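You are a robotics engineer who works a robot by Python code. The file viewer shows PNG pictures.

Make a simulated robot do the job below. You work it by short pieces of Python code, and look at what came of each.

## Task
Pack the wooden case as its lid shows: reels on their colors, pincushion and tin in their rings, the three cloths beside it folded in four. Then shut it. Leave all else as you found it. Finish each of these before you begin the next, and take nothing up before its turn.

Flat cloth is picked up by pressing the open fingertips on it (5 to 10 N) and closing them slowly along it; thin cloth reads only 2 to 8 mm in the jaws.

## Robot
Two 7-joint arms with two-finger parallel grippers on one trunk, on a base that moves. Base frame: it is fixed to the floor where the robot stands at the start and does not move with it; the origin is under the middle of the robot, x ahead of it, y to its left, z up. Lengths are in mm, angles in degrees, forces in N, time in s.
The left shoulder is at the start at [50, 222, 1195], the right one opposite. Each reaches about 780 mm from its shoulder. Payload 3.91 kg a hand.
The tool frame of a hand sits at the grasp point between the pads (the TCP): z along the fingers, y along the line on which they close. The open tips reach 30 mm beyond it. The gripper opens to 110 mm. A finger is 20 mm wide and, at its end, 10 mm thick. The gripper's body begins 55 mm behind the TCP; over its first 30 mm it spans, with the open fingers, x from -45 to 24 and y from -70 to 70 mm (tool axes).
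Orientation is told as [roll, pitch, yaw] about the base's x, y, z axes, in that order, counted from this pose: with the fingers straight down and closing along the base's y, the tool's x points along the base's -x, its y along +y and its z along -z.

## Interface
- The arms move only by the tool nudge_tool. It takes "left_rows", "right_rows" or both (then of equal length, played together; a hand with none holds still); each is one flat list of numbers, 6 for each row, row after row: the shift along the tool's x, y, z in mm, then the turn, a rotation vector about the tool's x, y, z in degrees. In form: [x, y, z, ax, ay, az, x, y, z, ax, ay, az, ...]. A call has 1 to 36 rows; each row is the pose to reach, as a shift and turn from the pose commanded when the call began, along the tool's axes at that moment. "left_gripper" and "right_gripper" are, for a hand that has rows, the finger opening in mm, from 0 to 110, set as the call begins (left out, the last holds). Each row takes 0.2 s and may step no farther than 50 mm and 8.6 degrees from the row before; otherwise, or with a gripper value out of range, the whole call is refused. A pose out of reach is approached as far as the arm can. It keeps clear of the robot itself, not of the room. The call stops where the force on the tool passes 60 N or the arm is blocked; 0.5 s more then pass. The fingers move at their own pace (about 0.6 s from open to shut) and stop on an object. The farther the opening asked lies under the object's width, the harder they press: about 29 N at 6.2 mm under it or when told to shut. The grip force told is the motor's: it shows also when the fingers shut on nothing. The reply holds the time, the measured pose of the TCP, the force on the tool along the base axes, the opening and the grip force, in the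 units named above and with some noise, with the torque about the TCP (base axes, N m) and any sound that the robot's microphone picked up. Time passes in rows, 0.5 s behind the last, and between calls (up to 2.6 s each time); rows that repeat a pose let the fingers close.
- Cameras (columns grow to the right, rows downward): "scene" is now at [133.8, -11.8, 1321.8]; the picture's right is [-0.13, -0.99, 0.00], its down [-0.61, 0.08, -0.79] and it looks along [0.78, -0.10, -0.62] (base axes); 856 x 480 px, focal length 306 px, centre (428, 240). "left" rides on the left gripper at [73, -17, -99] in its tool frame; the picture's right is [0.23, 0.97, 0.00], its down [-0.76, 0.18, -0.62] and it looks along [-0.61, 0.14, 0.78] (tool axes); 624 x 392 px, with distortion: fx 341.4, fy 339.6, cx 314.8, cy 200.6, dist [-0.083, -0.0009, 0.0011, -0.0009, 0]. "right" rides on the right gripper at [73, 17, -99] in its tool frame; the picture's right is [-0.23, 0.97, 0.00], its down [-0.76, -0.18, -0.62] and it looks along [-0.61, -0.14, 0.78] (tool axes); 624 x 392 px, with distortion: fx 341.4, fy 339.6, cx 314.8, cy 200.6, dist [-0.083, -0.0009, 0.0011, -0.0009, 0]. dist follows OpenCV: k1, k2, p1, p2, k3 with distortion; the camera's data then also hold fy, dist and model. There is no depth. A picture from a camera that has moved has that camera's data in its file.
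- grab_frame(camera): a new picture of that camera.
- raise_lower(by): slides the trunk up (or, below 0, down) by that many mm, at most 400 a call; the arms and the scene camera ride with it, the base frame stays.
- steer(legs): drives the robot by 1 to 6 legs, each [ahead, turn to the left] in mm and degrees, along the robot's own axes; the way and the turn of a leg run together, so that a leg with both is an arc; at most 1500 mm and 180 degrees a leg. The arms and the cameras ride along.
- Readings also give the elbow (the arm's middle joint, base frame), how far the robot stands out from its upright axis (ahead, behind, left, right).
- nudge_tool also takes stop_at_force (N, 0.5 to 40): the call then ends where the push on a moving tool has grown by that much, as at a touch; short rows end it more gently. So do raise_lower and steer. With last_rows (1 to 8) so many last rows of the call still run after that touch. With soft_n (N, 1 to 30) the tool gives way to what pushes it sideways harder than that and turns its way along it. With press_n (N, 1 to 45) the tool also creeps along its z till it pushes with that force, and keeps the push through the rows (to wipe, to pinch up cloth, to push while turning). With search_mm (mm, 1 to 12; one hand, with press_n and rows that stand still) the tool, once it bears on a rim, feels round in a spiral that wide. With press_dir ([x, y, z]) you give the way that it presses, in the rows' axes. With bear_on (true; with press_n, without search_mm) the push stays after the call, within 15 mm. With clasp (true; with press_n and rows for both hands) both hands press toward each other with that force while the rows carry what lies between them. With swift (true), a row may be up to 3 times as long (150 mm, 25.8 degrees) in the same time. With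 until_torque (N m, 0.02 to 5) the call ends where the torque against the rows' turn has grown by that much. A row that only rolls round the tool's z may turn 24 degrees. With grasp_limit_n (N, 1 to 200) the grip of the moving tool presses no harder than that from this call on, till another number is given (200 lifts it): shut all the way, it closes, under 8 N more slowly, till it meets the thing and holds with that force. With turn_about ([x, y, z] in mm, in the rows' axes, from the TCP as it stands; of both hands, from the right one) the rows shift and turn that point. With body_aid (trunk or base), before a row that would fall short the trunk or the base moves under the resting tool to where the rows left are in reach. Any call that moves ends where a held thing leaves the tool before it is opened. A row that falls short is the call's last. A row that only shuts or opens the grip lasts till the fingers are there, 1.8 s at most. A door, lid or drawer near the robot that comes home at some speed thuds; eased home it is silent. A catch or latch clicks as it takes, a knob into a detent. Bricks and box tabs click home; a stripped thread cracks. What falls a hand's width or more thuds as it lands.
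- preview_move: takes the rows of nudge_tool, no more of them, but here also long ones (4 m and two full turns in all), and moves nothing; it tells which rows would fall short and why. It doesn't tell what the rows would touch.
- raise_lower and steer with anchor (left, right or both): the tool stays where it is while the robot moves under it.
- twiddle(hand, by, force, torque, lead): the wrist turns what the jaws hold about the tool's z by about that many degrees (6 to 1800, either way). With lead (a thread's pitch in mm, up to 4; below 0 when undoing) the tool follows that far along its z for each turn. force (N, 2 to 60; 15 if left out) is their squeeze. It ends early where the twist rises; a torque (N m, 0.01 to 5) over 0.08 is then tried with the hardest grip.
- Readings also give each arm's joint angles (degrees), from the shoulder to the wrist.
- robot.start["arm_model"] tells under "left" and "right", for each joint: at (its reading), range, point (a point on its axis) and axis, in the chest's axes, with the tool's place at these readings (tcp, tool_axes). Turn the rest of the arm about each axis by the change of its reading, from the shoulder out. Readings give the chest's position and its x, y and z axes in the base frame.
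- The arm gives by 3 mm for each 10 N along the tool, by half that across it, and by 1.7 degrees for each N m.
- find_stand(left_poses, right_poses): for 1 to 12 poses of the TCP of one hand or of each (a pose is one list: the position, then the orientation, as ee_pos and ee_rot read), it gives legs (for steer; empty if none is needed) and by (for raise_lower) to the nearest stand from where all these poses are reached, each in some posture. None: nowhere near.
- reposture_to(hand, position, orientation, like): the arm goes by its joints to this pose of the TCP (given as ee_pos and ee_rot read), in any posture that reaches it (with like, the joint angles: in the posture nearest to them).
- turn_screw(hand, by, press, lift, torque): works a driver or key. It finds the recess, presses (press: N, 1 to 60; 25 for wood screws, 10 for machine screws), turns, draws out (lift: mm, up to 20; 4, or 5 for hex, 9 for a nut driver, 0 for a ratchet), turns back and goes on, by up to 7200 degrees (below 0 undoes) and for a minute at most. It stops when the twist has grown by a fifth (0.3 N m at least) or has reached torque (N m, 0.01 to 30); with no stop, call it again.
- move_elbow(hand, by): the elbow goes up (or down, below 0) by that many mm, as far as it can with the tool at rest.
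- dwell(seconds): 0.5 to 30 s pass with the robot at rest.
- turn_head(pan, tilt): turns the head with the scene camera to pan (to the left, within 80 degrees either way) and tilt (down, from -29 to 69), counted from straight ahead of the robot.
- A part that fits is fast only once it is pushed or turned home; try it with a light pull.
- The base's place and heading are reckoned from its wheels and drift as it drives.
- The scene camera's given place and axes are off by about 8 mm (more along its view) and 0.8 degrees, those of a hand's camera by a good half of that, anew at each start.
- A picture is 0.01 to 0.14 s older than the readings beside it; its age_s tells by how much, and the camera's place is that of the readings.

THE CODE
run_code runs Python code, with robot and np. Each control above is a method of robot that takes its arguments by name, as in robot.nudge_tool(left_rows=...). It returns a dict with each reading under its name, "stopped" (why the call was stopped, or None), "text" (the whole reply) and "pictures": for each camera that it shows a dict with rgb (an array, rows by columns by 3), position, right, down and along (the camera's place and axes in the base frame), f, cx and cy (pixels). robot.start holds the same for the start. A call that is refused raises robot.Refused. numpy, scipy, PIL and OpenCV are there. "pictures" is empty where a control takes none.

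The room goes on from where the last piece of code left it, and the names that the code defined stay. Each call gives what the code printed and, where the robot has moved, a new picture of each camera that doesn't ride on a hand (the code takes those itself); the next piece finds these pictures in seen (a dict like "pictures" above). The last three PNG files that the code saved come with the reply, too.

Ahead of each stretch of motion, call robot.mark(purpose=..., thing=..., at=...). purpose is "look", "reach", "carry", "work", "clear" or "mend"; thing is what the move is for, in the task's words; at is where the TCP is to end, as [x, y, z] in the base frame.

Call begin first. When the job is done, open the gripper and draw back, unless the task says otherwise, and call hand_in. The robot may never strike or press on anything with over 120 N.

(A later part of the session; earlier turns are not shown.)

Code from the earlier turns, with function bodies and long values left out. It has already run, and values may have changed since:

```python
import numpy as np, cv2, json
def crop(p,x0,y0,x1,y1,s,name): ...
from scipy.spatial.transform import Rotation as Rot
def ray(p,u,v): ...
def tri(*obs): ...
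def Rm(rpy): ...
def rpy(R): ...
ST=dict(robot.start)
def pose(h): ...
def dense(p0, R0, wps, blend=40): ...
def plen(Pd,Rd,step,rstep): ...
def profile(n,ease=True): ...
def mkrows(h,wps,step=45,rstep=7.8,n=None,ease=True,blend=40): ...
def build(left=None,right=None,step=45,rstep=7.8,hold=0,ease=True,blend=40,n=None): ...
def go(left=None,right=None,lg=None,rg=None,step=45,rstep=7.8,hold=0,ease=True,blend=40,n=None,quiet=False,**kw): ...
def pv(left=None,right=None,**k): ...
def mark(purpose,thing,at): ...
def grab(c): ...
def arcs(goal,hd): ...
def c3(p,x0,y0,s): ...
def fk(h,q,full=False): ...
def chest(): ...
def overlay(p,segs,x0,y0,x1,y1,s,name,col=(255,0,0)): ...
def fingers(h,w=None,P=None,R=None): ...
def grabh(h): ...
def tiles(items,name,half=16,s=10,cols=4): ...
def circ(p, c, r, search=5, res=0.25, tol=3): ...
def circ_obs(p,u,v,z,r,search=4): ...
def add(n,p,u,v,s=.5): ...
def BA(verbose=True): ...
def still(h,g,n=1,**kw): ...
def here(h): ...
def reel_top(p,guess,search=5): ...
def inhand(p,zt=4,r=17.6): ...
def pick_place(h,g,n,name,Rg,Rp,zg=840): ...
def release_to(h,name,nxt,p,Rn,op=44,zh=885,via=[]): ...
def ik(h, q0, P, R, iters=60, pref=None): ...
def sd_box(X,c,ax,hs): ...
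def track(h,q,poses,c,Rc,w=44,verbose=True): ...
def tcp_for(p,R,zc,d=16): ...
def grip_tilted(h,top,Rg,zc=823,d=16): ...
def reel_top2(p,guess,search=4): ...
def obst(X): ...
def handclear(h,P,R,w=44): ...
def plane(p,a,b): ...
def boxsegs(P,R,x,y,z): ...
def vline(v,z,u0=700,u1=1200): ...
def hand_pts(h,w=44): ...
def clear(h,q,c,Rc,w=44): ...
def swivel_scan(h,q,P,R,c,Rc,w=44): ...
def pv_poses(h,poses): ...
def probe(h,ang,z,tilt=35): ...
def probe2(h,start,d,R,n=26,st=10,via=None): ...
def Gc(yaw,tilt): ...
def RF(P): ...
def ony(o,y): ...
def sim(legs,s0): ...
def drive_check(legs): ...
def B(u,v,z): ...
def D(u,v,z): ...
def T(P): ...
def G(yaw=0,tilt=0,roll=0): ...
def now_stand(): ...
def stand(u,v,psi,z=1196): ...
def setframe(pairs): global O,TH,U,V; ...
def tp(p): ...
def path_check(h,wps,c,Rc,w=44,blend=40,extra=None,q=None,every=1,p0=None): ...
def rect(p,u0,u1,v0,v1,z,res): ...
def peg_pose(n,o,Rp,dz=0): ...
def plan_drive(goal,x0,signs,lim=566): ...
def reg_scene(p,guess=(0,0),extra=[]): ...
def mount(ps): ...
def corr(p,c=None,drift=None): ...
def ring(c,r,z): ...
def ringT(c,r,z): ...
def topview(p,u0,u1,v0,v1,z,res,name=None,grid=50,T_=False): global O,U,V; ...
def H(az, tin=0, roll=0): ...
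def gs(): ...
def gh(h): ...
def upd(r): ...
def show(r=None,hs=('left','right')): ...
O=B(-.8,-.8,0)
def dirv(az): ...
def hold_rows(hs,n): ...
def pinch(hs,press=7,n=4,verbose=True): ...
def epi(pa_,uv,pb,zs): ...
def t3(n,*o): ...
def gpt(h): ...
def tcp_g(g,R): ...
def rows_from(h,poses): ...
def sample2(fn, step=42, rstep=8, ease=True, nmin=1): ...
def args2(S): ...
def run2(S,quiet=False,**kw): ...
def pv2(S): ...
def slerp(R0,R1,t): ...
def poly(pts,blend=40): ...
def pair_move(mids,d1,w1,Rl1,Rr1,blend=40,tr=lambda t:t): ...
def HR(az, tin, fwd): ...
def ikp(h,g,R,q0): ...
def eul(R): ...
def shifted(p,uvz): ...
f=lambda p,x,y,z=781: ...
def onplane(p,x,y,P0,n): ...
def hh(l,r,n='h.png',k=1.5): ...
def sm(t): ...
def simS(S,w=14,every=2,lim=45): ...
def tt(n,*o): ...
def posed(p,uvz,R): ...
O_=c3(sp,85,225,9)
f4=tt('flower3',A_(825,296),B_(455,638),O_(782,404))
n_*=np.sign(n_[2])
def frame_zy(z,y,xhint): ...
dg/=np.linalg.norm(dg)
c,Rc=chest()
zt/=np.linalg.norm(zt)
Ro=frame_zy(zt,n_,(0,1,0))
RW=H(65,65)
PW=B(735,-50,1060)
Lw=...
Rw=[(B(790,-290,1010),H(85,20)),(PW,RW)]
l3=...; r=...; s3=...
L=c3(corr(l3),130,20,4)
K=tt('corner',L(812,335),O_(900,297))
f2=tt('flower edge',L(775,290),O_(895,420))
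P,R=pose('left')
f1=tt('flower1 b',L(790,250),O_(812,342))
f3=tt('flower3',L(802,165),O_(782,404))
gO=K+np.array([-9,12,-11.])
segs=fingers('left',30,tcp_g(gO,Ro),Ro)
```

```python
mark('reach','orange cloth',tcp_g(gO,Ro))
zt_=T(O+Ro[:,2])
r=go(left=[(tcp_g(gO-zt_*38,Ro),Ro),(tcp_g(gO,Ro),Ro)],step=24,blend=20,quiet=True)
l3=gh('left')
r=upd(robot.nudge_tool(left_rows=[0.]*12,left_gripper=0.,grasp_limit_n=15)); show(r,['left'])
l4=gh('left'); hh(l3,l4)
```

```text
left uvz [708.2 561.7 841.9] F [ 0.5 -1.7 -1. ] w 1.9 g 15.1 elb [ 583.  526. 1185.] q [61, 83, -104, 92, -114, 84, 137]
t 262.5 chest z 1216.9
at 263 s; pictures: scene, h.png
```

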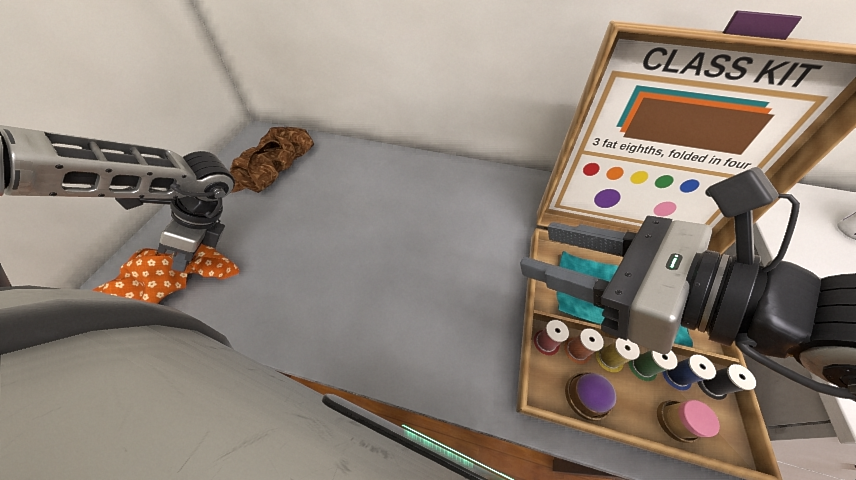

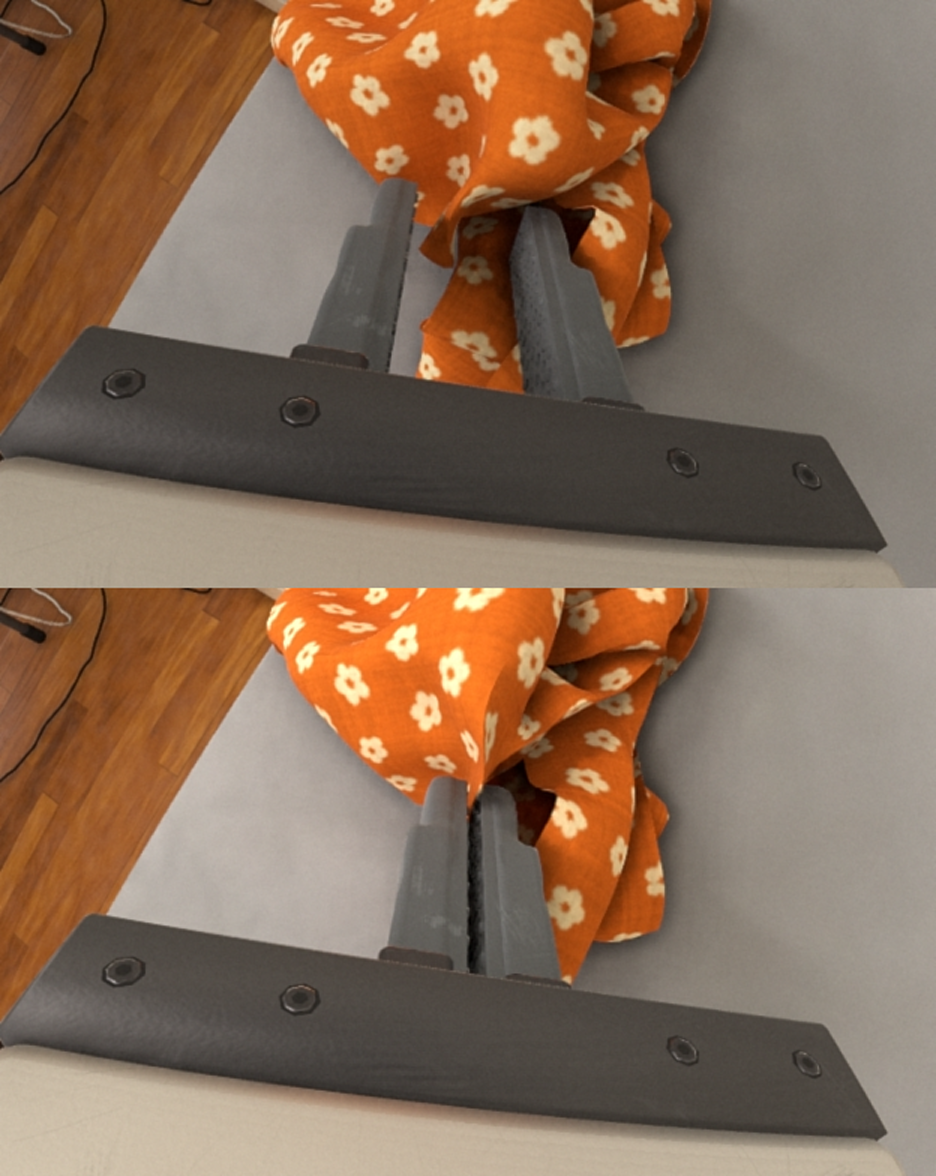

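```python
def HL(az,laz,lean):
    # camera toward az, fingers leaning by lean toward azimuth laz
    ax=np.cross([0,0,-1.],dirv(laz)); return Rot.from_rotvec(D(*ax)*np.radians(lean)).as_matrix()@H(az,0)
c,Rc=chest(); qc=np.array(ST['left_joint angles'])
for g in((800,250,1215),(830,250,1235)):
  for az in(90,60,0,-90):
    for laz,lean in((-50,30),(-70,40)):
        q,e,el,cl=ikp('left',g,HL(az,laz,lean),np.array([100,60,-80,100,-80,90,{90:130,60:100,0:40,-90:-50}[az]])); print(g,az,laz,lean,q.round(),round(e,2),el.round(),cl)
```

```text
(800, 250, 1215) 90 -50 30 [109.  83. -69. 124. -66.  91. 146.] 0.0 [ 586.  526. 1242.] {}
(800, 250, 1215) 90 -70 40 [103.  89. -68. 119. -54.  83. 137.] 0.0 [ 560.  533. 1230.] {}
(800, 250, 1215) 60 -50 30 [109.  83. -69. 124. -66.  91. 116.] 0.0 [ 586.  526. 1242.] {}
(800, 250, 1215) 60 -70 40 [103.  89. -68. 119. -54.  83. 107.] 0.0 [ 560.  533. 1230.] {}
(800, 250, 1215) 0 -50 30 [109.  83. -69. 124. -66.  91.  56.] 0.0 [ 586.  526. 1242.] {}
(800, 250, 1215) 0 -70 40 [103.  89. -68. 119. -54.  83.  47.] 0.0 [ 560.  533. 1230.] {}
(800, 250, 1215) -90 -50 30 [109.  83. -69. 124. -66.  91. -34.] 0.0 [ 586.  526. 1242.] {}
(800, 250, 1215) -90 -70 40 [103.  89. -68. 119. -54.  83. -43.] 0.0 [ 560.  533. 1230.] {}
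(830, 250, 1235) 90 -50 30 [110.  77. -69. 116. -68.  93. 144.] 0.0 [ 613.  515. 1253.] {}
(830, 250, 1235) 90 -70 40 [104.  82. -68. 111. -56.  86. 137.] 0.0 [ 592.  524. 1239.] {}
(830, 250, 1235) 60 -50 30 [110.  77. -69. 116. -68.  93. 114.] 0.0 [ 613.  515. 1253.] {}
(830, 250, 1235) 60 -70 40 [104.  82. -68. 111. -56.  86. 107.] 0.0 [ 592.  524. 1239.] {}
(830, 250, 1235) 0 -50 30 [110.  77. -69. 116. -68.  93.  54.] 0.0 [ 613.  515. 1253.] {}
(830, 250, 1235) 0 -70 40 [104.  82. -68. 111. -56.  86.  47.] 0.0 [ 592.  524. 1238.] {}
(830, 250, 1235) -90 -50 30 [110.  77. -69. 116. -68.  93. -36.] 0.0 [ 613.  515. 1253.] {}
(830, 250, 1235) -90 -70 40 [104.  82. -68. 111. -56.  86. -43.] 0.0 [ 592.  524. 1238.] {}
at 263 s; pictures: none, as the robot has not moved
```

```python
Rh=HL(75,-60,35); gh_=np.array([830,240,1280.])
Lw=[(tcp_g([725,545,960],slerp(Ro,Rh,.15)),slerp(Ro,Rh,.15)),(tcp_g([800,400,1190],slerp(Ro,Rh,.7)),slerp(Ro,Rh,.7)),(tcp_g(gh_,Rh),Rh)]
r=pv(left=Lw,blend=100,step=36)
if 'every row' in r['text']:
    mark('carry','orange cloth',tcp_g(gh_,Rh))
    r=go(left=Lw,blend=100,step=36)
    l3=gh('left'); r3=gh('right'); s3=gs(); hh(l3,r3)
```

```text
every row is in reach
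left uvz [ 821.8  249.4 1297.1] F [1.7 4.2 0. ] w 1.9 g 14.2 elb [ 629.  507. 1257.] q [107, 73, -59, 110, -62, 96, 131]
t 266.6 chest z 1217.3
at 267 s; pictures: scene, h.png
```

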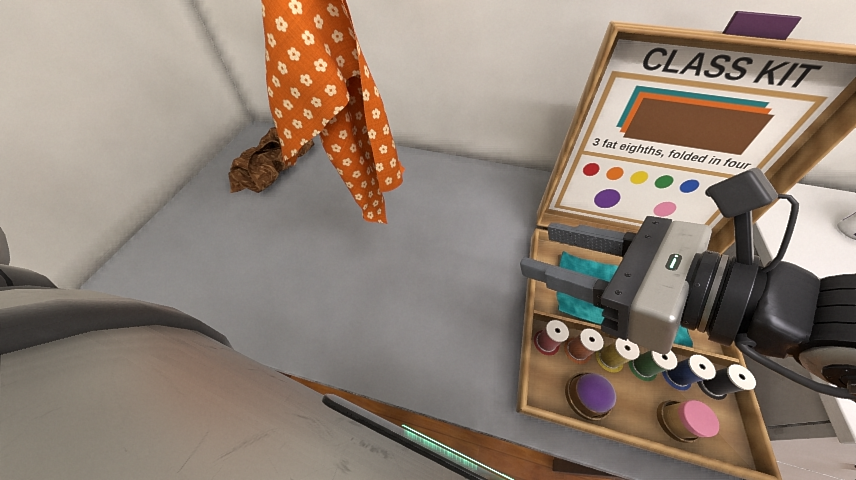

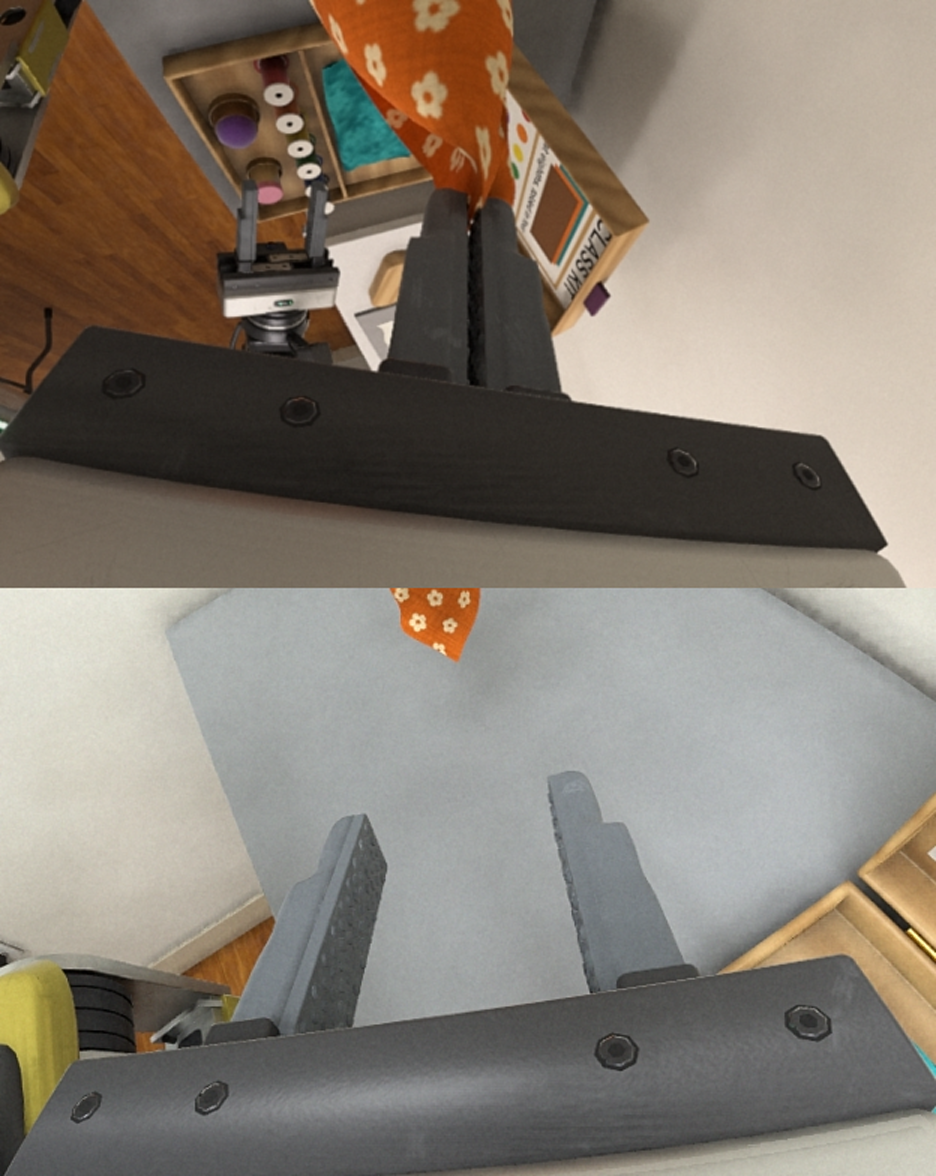

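```python
crop(s3,230,0,440,240,5,'s.png')
sp=corr(s3); Sx=c3(sp,0,0,1)
for n,(x,y) in dict(left=(283,168),right=(402,183),low=(386,223)).items():
    o,d=ray(sp,x,y); o=T(o); d=T(O+d)
    print(n,[((o+d*t).round().tolist(),round(np.linalg.norm(o+d*t-gpt('left')))) for t in(400,450,500,550,600,650)])
print(gpt('left'), T(tri((sp,386,223),(corr(r3),458/1.5,72/1.5))[0]))
```

```text
left [([753.0, 273.0, 1083.0], 214), ([781.0, 302.0, 1053.0], 241), ([808.0, 331.0, 1023.0], 274), ([836.0, 360.0, 994.0], 312), ([863.0, 390.0, 964.0], 353), ([891.0, 419.0, 934.0], 396)]
right [([802.0, 147.0, 1047.0], 253), ([836.0, 161.0, 1012.0], 280), ([869.0, 174.0, 978.0], 313), ([903.0, 187.0, 943.0], 350), ([936.0, 201.0, 909.0], 389), ([970.0, 214.0, 874.0], 431)]
low [([759.0, 157.0, 1014.0], 288), ([787.0, 172.0, 975.0], 316), ([815.0, 186.0, 937.0], 348), ([843.0, 201.0, 898.0], 385), ([872.0, 216.0, 859.0], 424), ([900.0, 230.0, 821.0], 466)]
[ 827.7  239.5 1280.8] [832.3 195.3 913.7]
at 267 s; pictures: s.png
```

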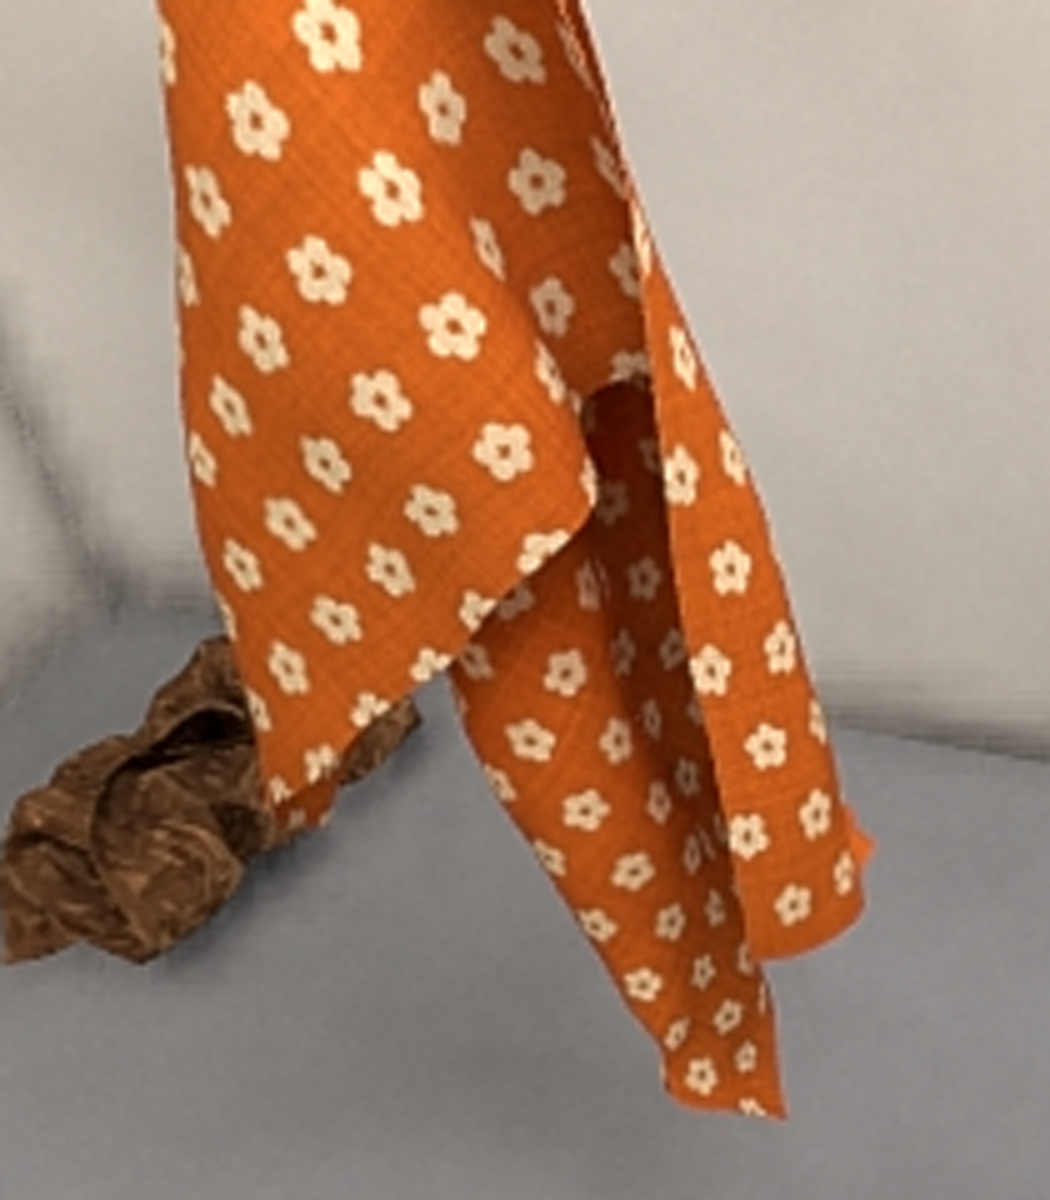

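```python
mark('look','orange cloth',pose('left')[0])
r=upd(robot.turn_head(pan=35,tilt=36))
s4=gs(); crop(s4,300,30,560,380,4,'s.png'); crop(l3,180,0,400,170,5,'l.png')
```

```text
at 268 s; pictures: scene, s.png, l.png
```

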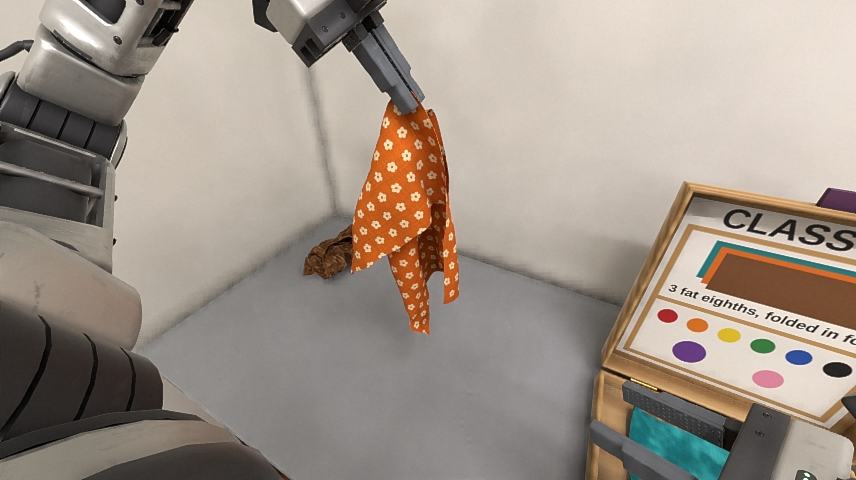

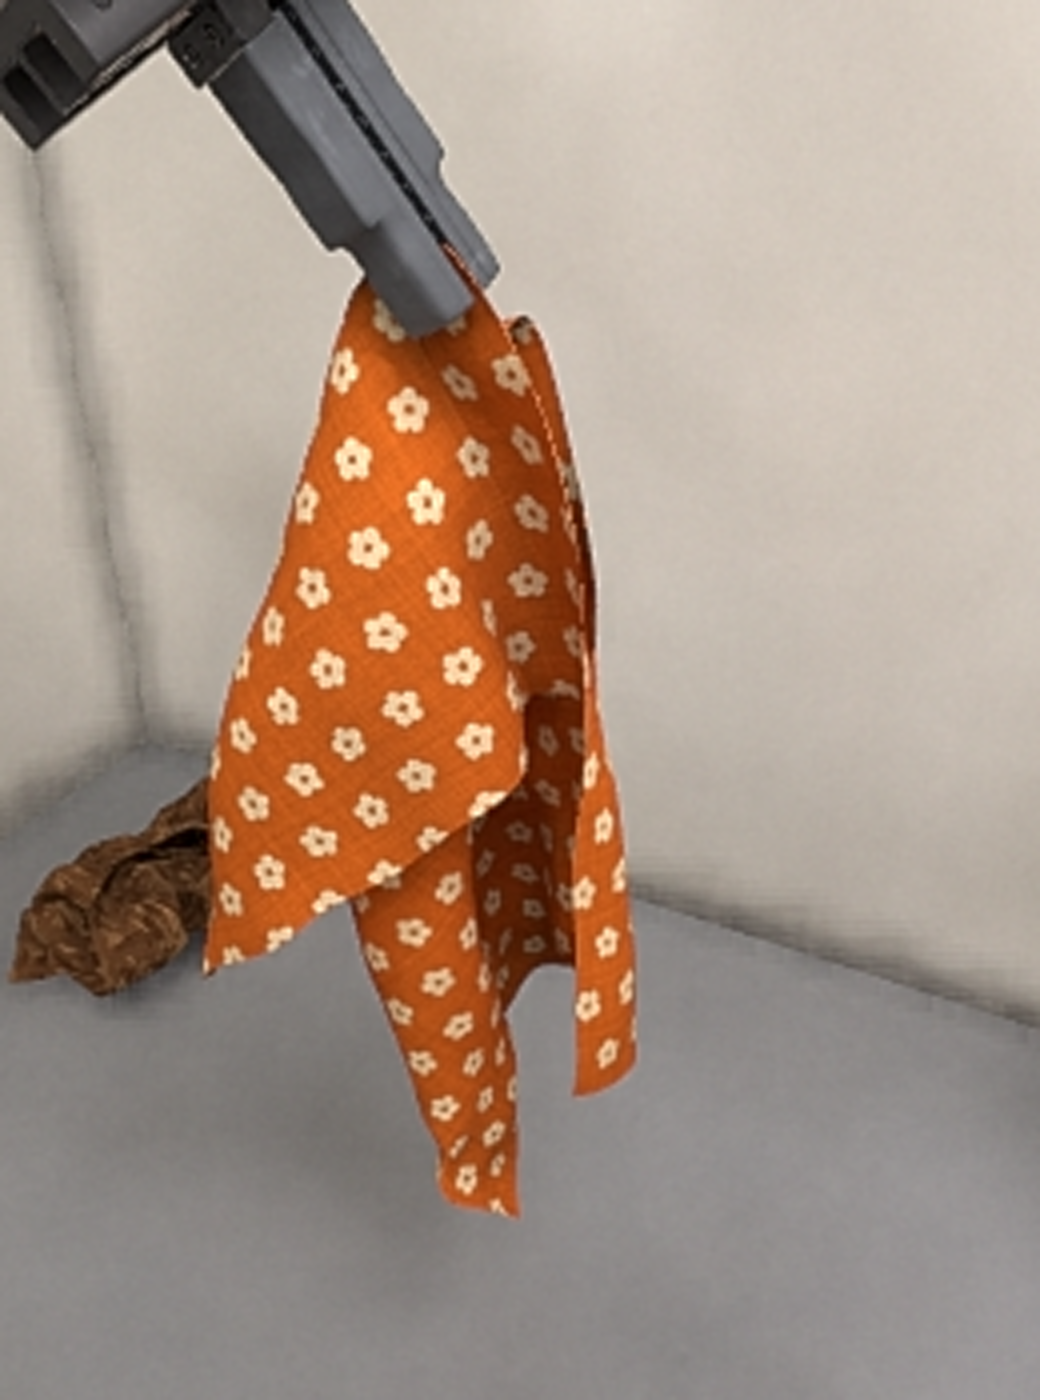

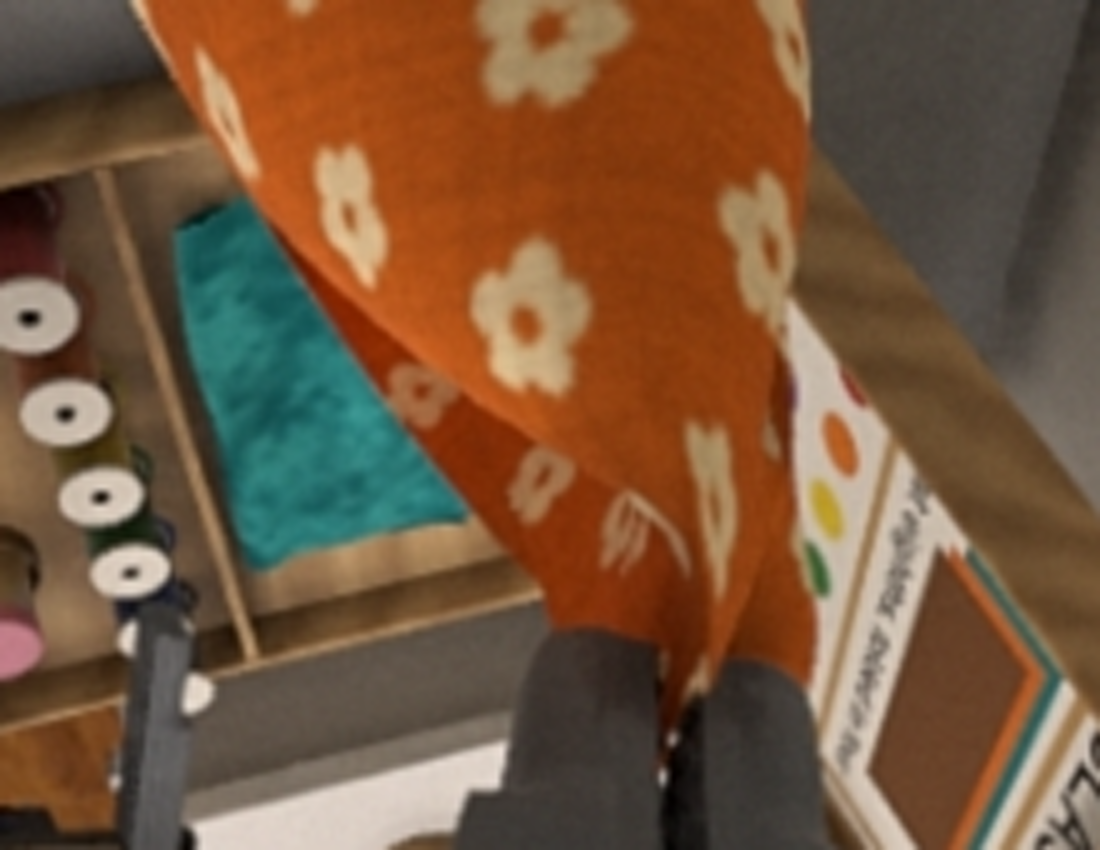

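```python
RW=H(68,92); PW=B(775,45,1060)
r=pv(right=[(PW,RW)])
if 'every row' in r['text']:
    mark('reach','orange cloth',B(835,170,1000))
    r=go(right=[(PW,RW)],step=35)
    r3=gh('right'); s4=gs(); crop(r3,0,0,624,392,2.4,'r.png'); crop(s4,330,80,490,350,5,'s.png')
```

```text
every row is in reach
right uvz [ 774.1   45.1 1060.6] F [ 2.5  0.1 -1.7] w 50.2 g 0.1 elb [ 583. -393. 1041.] q [42, 40, -74, 122, -138, 3, 10]
t 271.2 chest z 1217.3
at 271 s; pictures: scene, r.png, s.png
```

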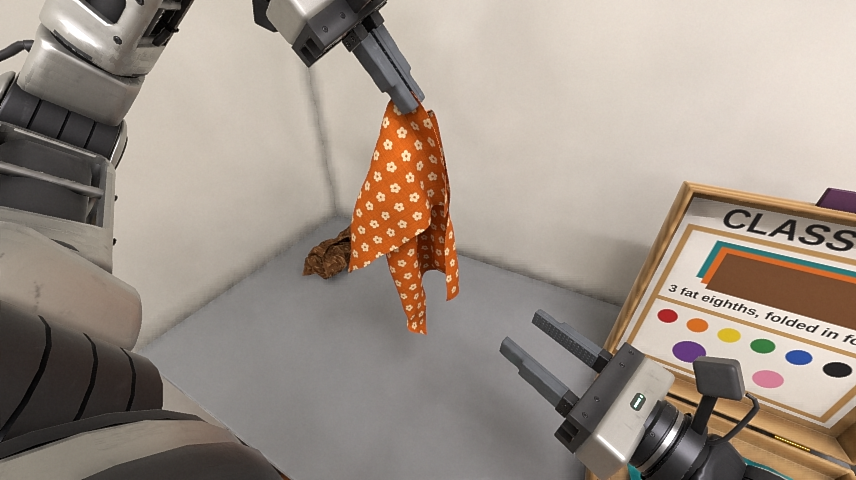

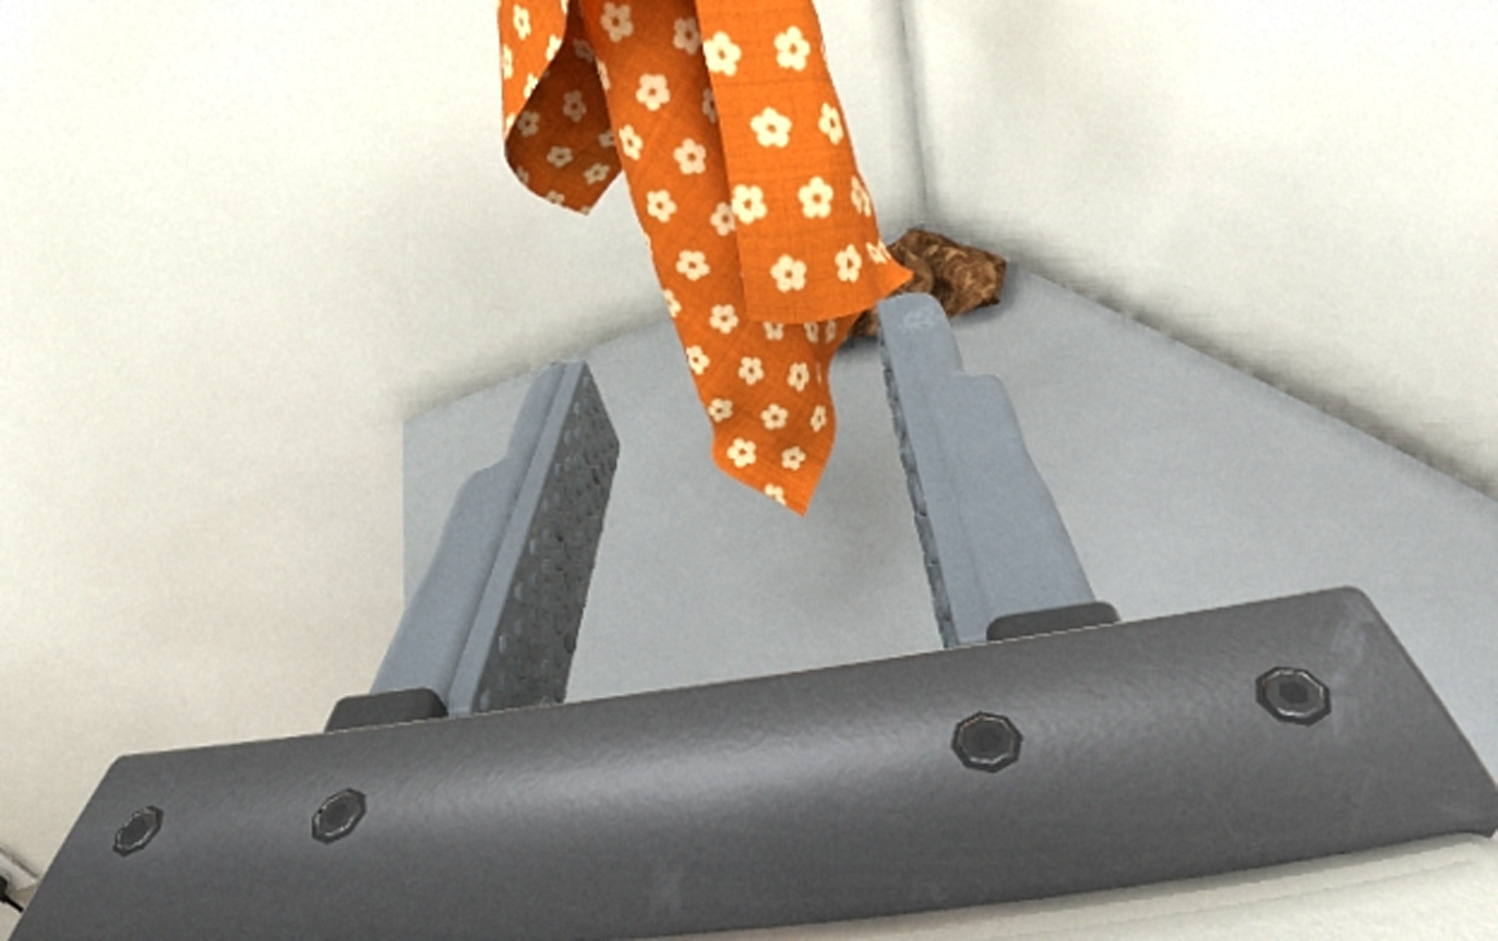

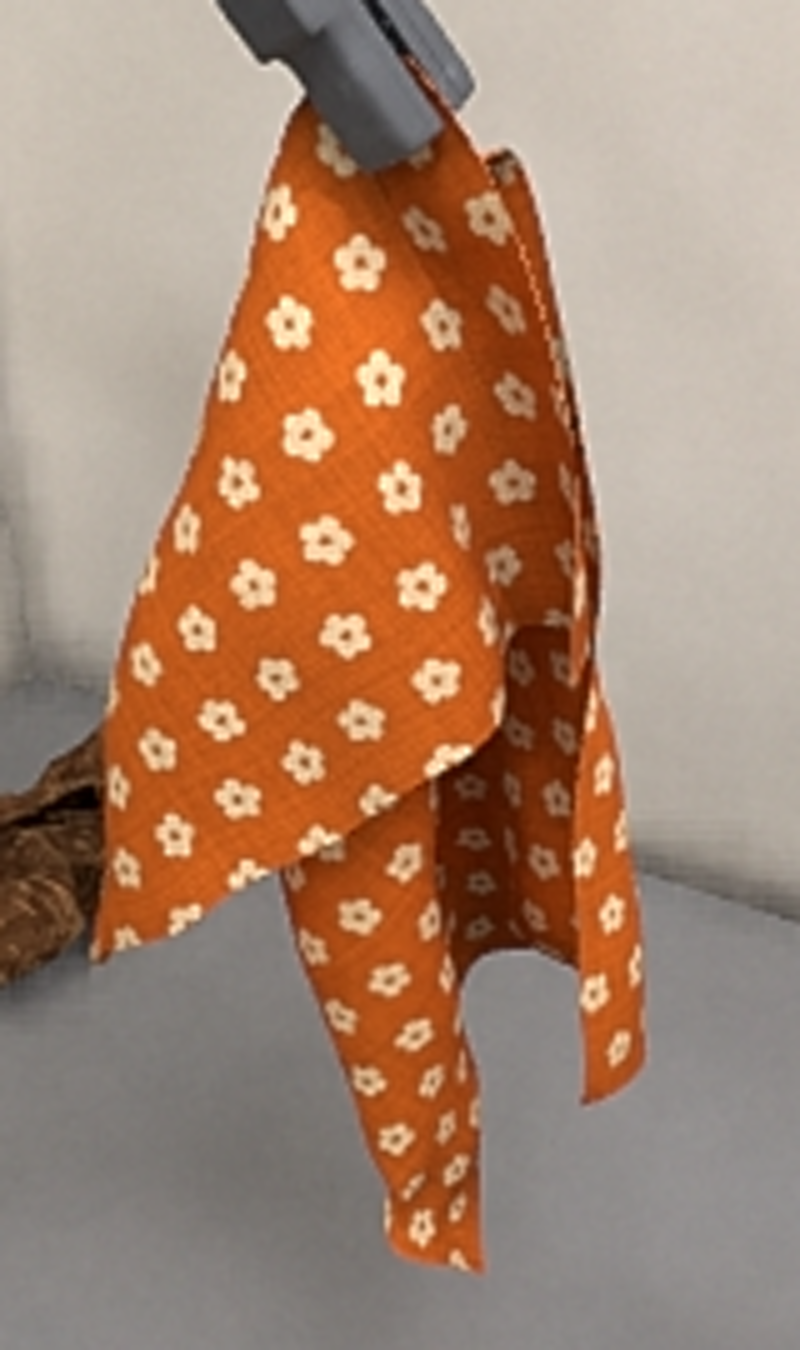

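```python
Rr_=c3(corr(r3),0,0,2.4); Sx=c3(corr(s4),330,80,5)
C3=tt('corner3',Rr_(745,318),Sx(583,1105))
a=tt('flower a',Rr_(788,272),Sx(618,1047)); b=tt('flower b',Rr_(748,203),Sx(594,992)); c_=tt('flower c',Rr_(815,197),Sx(637,965)); d_=tt('flower d',Rr_(771,127),Sx(611,913)); e_=tt('e',Rr_(721,53),Sx(586,857))
C4=tt('corner4',Rr_(803,515),Sx(483,1272))
tt('c4 flowers',Rr_(741,452),Sx(421,1226)); tt('c4 flowers',Rr_(793,457),Sx(458,1208)); tt('c4 fl',Rr_(774,415),Sx(456,1168))
g0=gpt('left'); print(np.linalg.norm(C3-g0),np.linalg.norm(C4-g0))
Pts=np.array([C3,a,b,c_,d_]); m_=Pts.mean(0); n_=np.linalg.svd(Pts-m_)[2][2]; print(n_.round(2),((Pts-m_)@n_).round(1))
```

```text
corner3 [ 815.8  178.7 1023.6] [0.3, 0.3]
flower a [ 831.8  175.6 1034.2] [0.1, 0.1]
flower b [ 826.5  181.9 1056.9] [0.3, 0.3]
flower c [ 846.   177.3 1053.3] [0.2, 0.2]
flower d [ 839.1  183.6 1075.5] [0.1, 0.1]
e [ 831.2  188.7 1098.3] [0.4, 0.4]
corner4 [828.1 216.8 909.2] [0.1, 0.1]
c4 flowers [812.6 231.5 942.2] [0.2, 0.2]
c4 flowers [833.1 229.2 930.8] [0.3, 0.3]
c4 fl [829.5 227.7 955.4] [0.0, 0.0]
264.63598403915324 372.3405009119337
[ 0.2  0.9 -0.2] [ 0.6 -0.7 -0.5  0.4  0.3]
at 271 s; pictures: none, as the robot has not moved
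```

```python
def Rz(a): return Rot.from_euler('z',a,degrees=True).as_matrix()
c,Rc=chest(); qc=np.array(ST['left_joint angles']); qr=np.array(ST['right_joint angles'])
Rl0=pose('left')[1]
for a in(30,40,50):
    for g in((850,240,1280),(850,270,1280)):
        print(a,g,ikp('left',g,Rz(a)@Rl0,qc)[:3])
        t=robot.preview_move(**build([(tcp_g(g,Rz(a)@Rl0),Rz(a)@Rl0)],None))['text']; print('   ',t[:150])
for a,hd,tin in((40,48,90),(40,48,105),(40,40,100)):
    rel=Rot.from_euler('z',a,degrees=True).apply(C3-g0); g=np.array([850,240,1280])+rel+dirv(a-12)*14+[0,0,14]
    R_=H(hd,tin); z_=T(O+R_[:,2])
    print(a,hd,tin,g.round(),ikp('right',g,R_,qr)[:3])
    t=robot.preview_move(**build(None,[(tcp_g(g-z_*60,R_),R_),(tcp_g(g,R_),R_)]))['text']; print('   ',t[:300])
```

```text
30 (850, 240, 1280) (array([111.6,  69.6, -63. , 115.9, -77.9,  97.2, 163.9]), np.float64(0.00048536489264478297), array([ 641. ,  498.3, 1270.1]))
    every row is in reach
30 (850, 270, 1280) (array([110.8,  73.9, -62. , 114.4, -76.9,  97.8, 158.4]), np.float64(0.00021510189463715346), array([ 623.1,  509.1, 1261.3]))
    every row is in reach
40 (850, 240, 1280) (array([ 144.9,   69. , -101. ,  117.9,  -75.4,   88.6,  169. ]), np.float64(0.07657691647572361), array([ 607.3,  500.8, 1317.3]))
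    every row is in reach
40 (850, 270, 1280) (array([117. ,  72.7, -68.4, 116.8, -80.5,  99.1, 169. ]), np.float64(0.01653938218846726), array([ 624.4,  506.5, 1272.1]))
    every row is in reach
50 (850, 240, 1280) (array([ 167. ,   61. , -130.7,  119.2,  -71.3,   79.4,  169. ]), np.float64(0.24717334252603881), array([ 578.4,  486.4, 1368.1]))
    left hand would fall short: row 7, 8 (row 7: joint 7 at its end (1 is at the shoulder); short by 3.0 mm and 8.0 degrees; another posture of the arm re
50 (850, 270, 1280) (array([ 162.8,   68.7, -120.9,  118.5,  -75.7,   87.2,  169. ]), np.float64(0.17258514714943837), array([ 579.2,  504.7, 1332.8]))
    left hand would fall short: row 7, 8 (row 7: joint 7 at its end (1 is at the shoulder); short by 3.0 mm and 5.0 degrees; another posture of the arm re
40 48 90 [ 892.  192. 1037.] (array([  18.5,   -8.9,  -48. ,   93.7, -161. ,   22.8,   -9.5]), np.float64(0.0016617368389136786), array([ 553. , -151.9,  945. ]))
    right hand would fall short: row 6 (row 6: the arm would meet the robot's body; short by 14.0 mm and 0.0 degrees; another posture of the arm reaches the last pose; with body_aid the robot looks for a place from which the rows are in reach)
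40 48 105 [ 892.  192. 1037.] (array([  21.1,   -5.5,  -54.1,   84.3, -161. ,   -4. ,   -4.9]), np.float64(0.0019023835459219068), array([ 562.5, -169.4,  946.6]))
    every row is in reach
40 40 100 [ 892.  192. 1037.] (array([   9. ,  -15.6,  -44.2,   88.6, -161. ,    6.5,  -23.2]), np.float64(0.0015217274069842003), array([ 510.5, -113.3,  940.2]))
    right hand would fall short: row 4, 5, 6, 7 (row 4: the arm would meet the robot's body; short by 9.0 mm and 2.0 degrees; another posture of the arm reaches the last pose; with body_aid the robot looks for a place from which the rows are in reach)
at 271 s; pictures: scene
```

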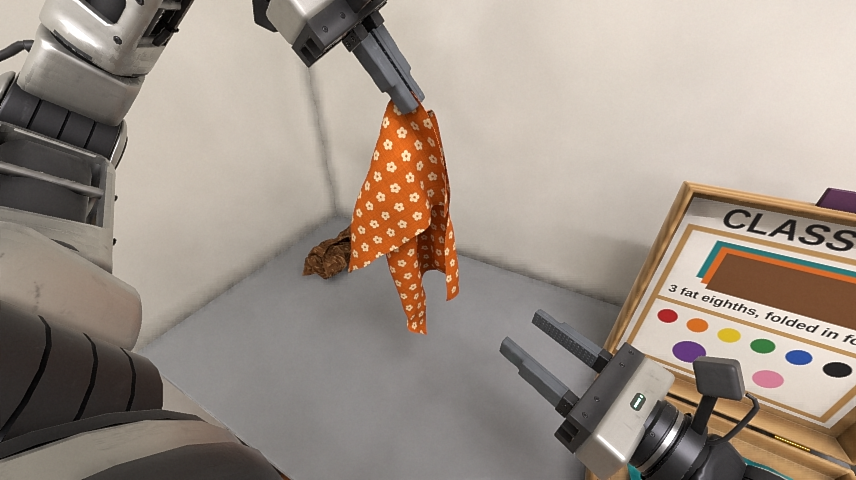

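```python
for Rl in(Rz(30)@Rl0,HL(105,-55,38),HL(108,-65,42)):
    for g in((830,215,1280),(830,190,1280)):
        print(g,ikp('left',g,Rl,qc)[:3])
        t=robot.preview_move(**build([(tcp_g(g,Rl),Rl)],None))['text']; print('   ',t[:150])
for a,hd,tin,gl in((30,55,98,(830,215,1280)),(30,55,98,(830,190,1280)),(30,52,85,(830,190,1280)),(30,58,105,(830,190,1280))):
    rel=Rot.from_euler('z',a,degrees=True).apply(C3-g0); g=np.array(gl)+rel+dirv(a-12)*14+[0,0,14]
    R_=H(hd,tin); z_=T(O+R_[:,2])
    print(a,hd,tin,g.round(),ikp('right',g,R_,qr)[:3])
    t=robot.preview_move(**build(None,[(tcp_g(g-z_*60,R_),R_),(tcp_g(g,R_),R_)]))['text']; print('   ',t[:300])
```

```text
(830, 215, 1280) (array([122.7,  68.6, -73.8, 120. , -74.6,  93.8, 169. ]), np.float64(0.01377596652250115), array([ 635.4,  496.4, 1290.4]))
    every row is in reach
(830, 190, 1280) (array([ 149.1,   64.4, -105. ,  120.3,  -69. ,   81.8,  169. ]), np.float64(0.028519254723795687), array([ 610.3,  489.6, 1340. ]))
    every row is in reach
(830, 215, 1280) (array([108.5,  72.2, -61.6, 113.8, -64.8,  90.2, 164.4]), np.float64(0.00021186215642059552), array([ 632.3,  504.8, 1260.5]))
    every row is in reach
(830, 190, 1280) (array([109. ,  68.6, -62.3, 115. , -66.3,  88.7, 168.7]), np.float64(0.0010521887544602422), array([ 647.4,  495.3, 1267. ]))
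    every row is in reach
(830, 215, 1280) (array([105.8,  74.5, -61.6, 111.2, -58.6,  86.5, 163.9]), np.float64(0.0002902920879295511), array([ 623.9,  510. , 1252.7]))
    every row is in reach
(830, 190, 1280) (array([106.3,  71.2, -62.2, 112.7, -60.3,  84.7, 168. ]), np.float64(0.0011771203511279056), array([ 638.4,  502. , 1257.9]))
    every row is in reach
30 55 98 [ 863.  161. 1037.] (array([  25.5,    7.3,  -58.9,   98. , -154.2,    6.5,    0.4]), np.float64(0.0019004246572167749), array([ 574.1, -236.9,  953.3]))
    every row is in reach
30 55 98 [ 863.  136. 1037.] (array([  26.3,   12.1,  -59. ,  100.9, -151.8,    5.4,    1.1]), np.float64(0.0008394026201281122), array([ 573.4, -262.2,  957.8]))
    every row is in reach
30 52 85 [ 863.  136. 1037.] (array([  25.3,    8.9,  -54.5,  108.2, -158.8,   29.2,    6.3]), np.float64(0.0012034580261653651), array([ 572.9, -246.2,  954.2]))
    every row is in reach
30 58 105 [ 863.  136. 1037.] (array([  31.4,   14.1,  -65.7,   95. , -148.1,   -9.5,    2.4]), np.float64(0.0010521236241765493), array([ 591.7, -273.7,  971.3]))
    every row is in reach
at 271 s; pictures: scene
```

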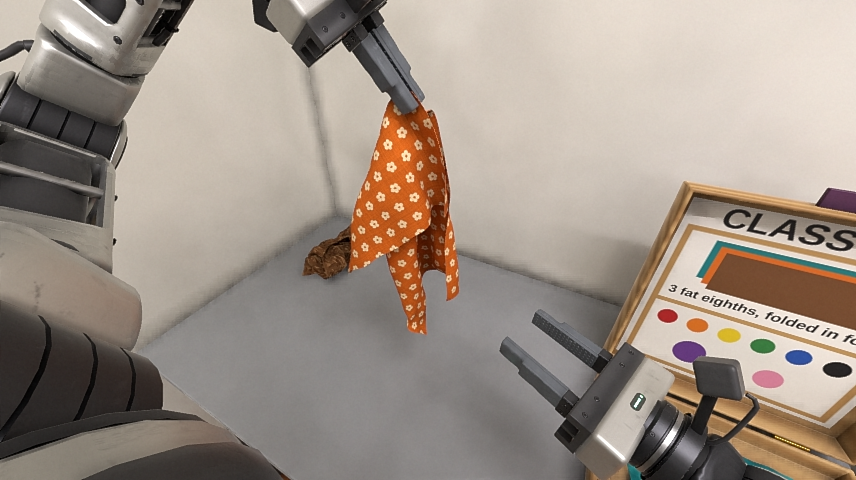

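```python
Rl=HL(107,-48,37); gl=np.array([835,228,1280.])
rel=Rot.from_euler('z',31,degrees=True).apply(C3-g0); g=gl+rel+dirv(19)*14+[0,0,14]
RG=H(53,98); z_=T(O+RG[:,2])
Lw=[(tcp_g(gl,Rl),Rl)]; Rw=[(tcp_g(g-z_*80,RG),RG)]
r=pv(left=Lw,right=Rw,rstep=4.5)
if 'every row' in r['text']:
    mark('reach','orange cloth',tcp_g(g,RG))
    r=go(left=Lw,right=Rw,rstep=4.5,step=25)
    r3=gh('right'); s4=gs(); crop(r3,0,0,624,392,2.4,'r.png'); crop(s4,340,80,520,350,5,'s.png')
```

```text
every row is in reach
left uvz [ 827.2  236.9 1295.8] F [-0.8  4.2 -0.2] w 1.9 g 15.0 elb [ 630.  506. 1260.] q [109, 73, -61, 114, -68, 92, 165]
right uvz [ 810.7   94.9 1022.4] F [ 0.8  1.4 -2.1] w 50.2 g 0.1 elb [ 515. -272.  938.] q [14, 15, -54, 110, -144, 8, -14]
t 273.6 chest z 1217.0
at 274 s; pictures: scene, r.png, s.png
```

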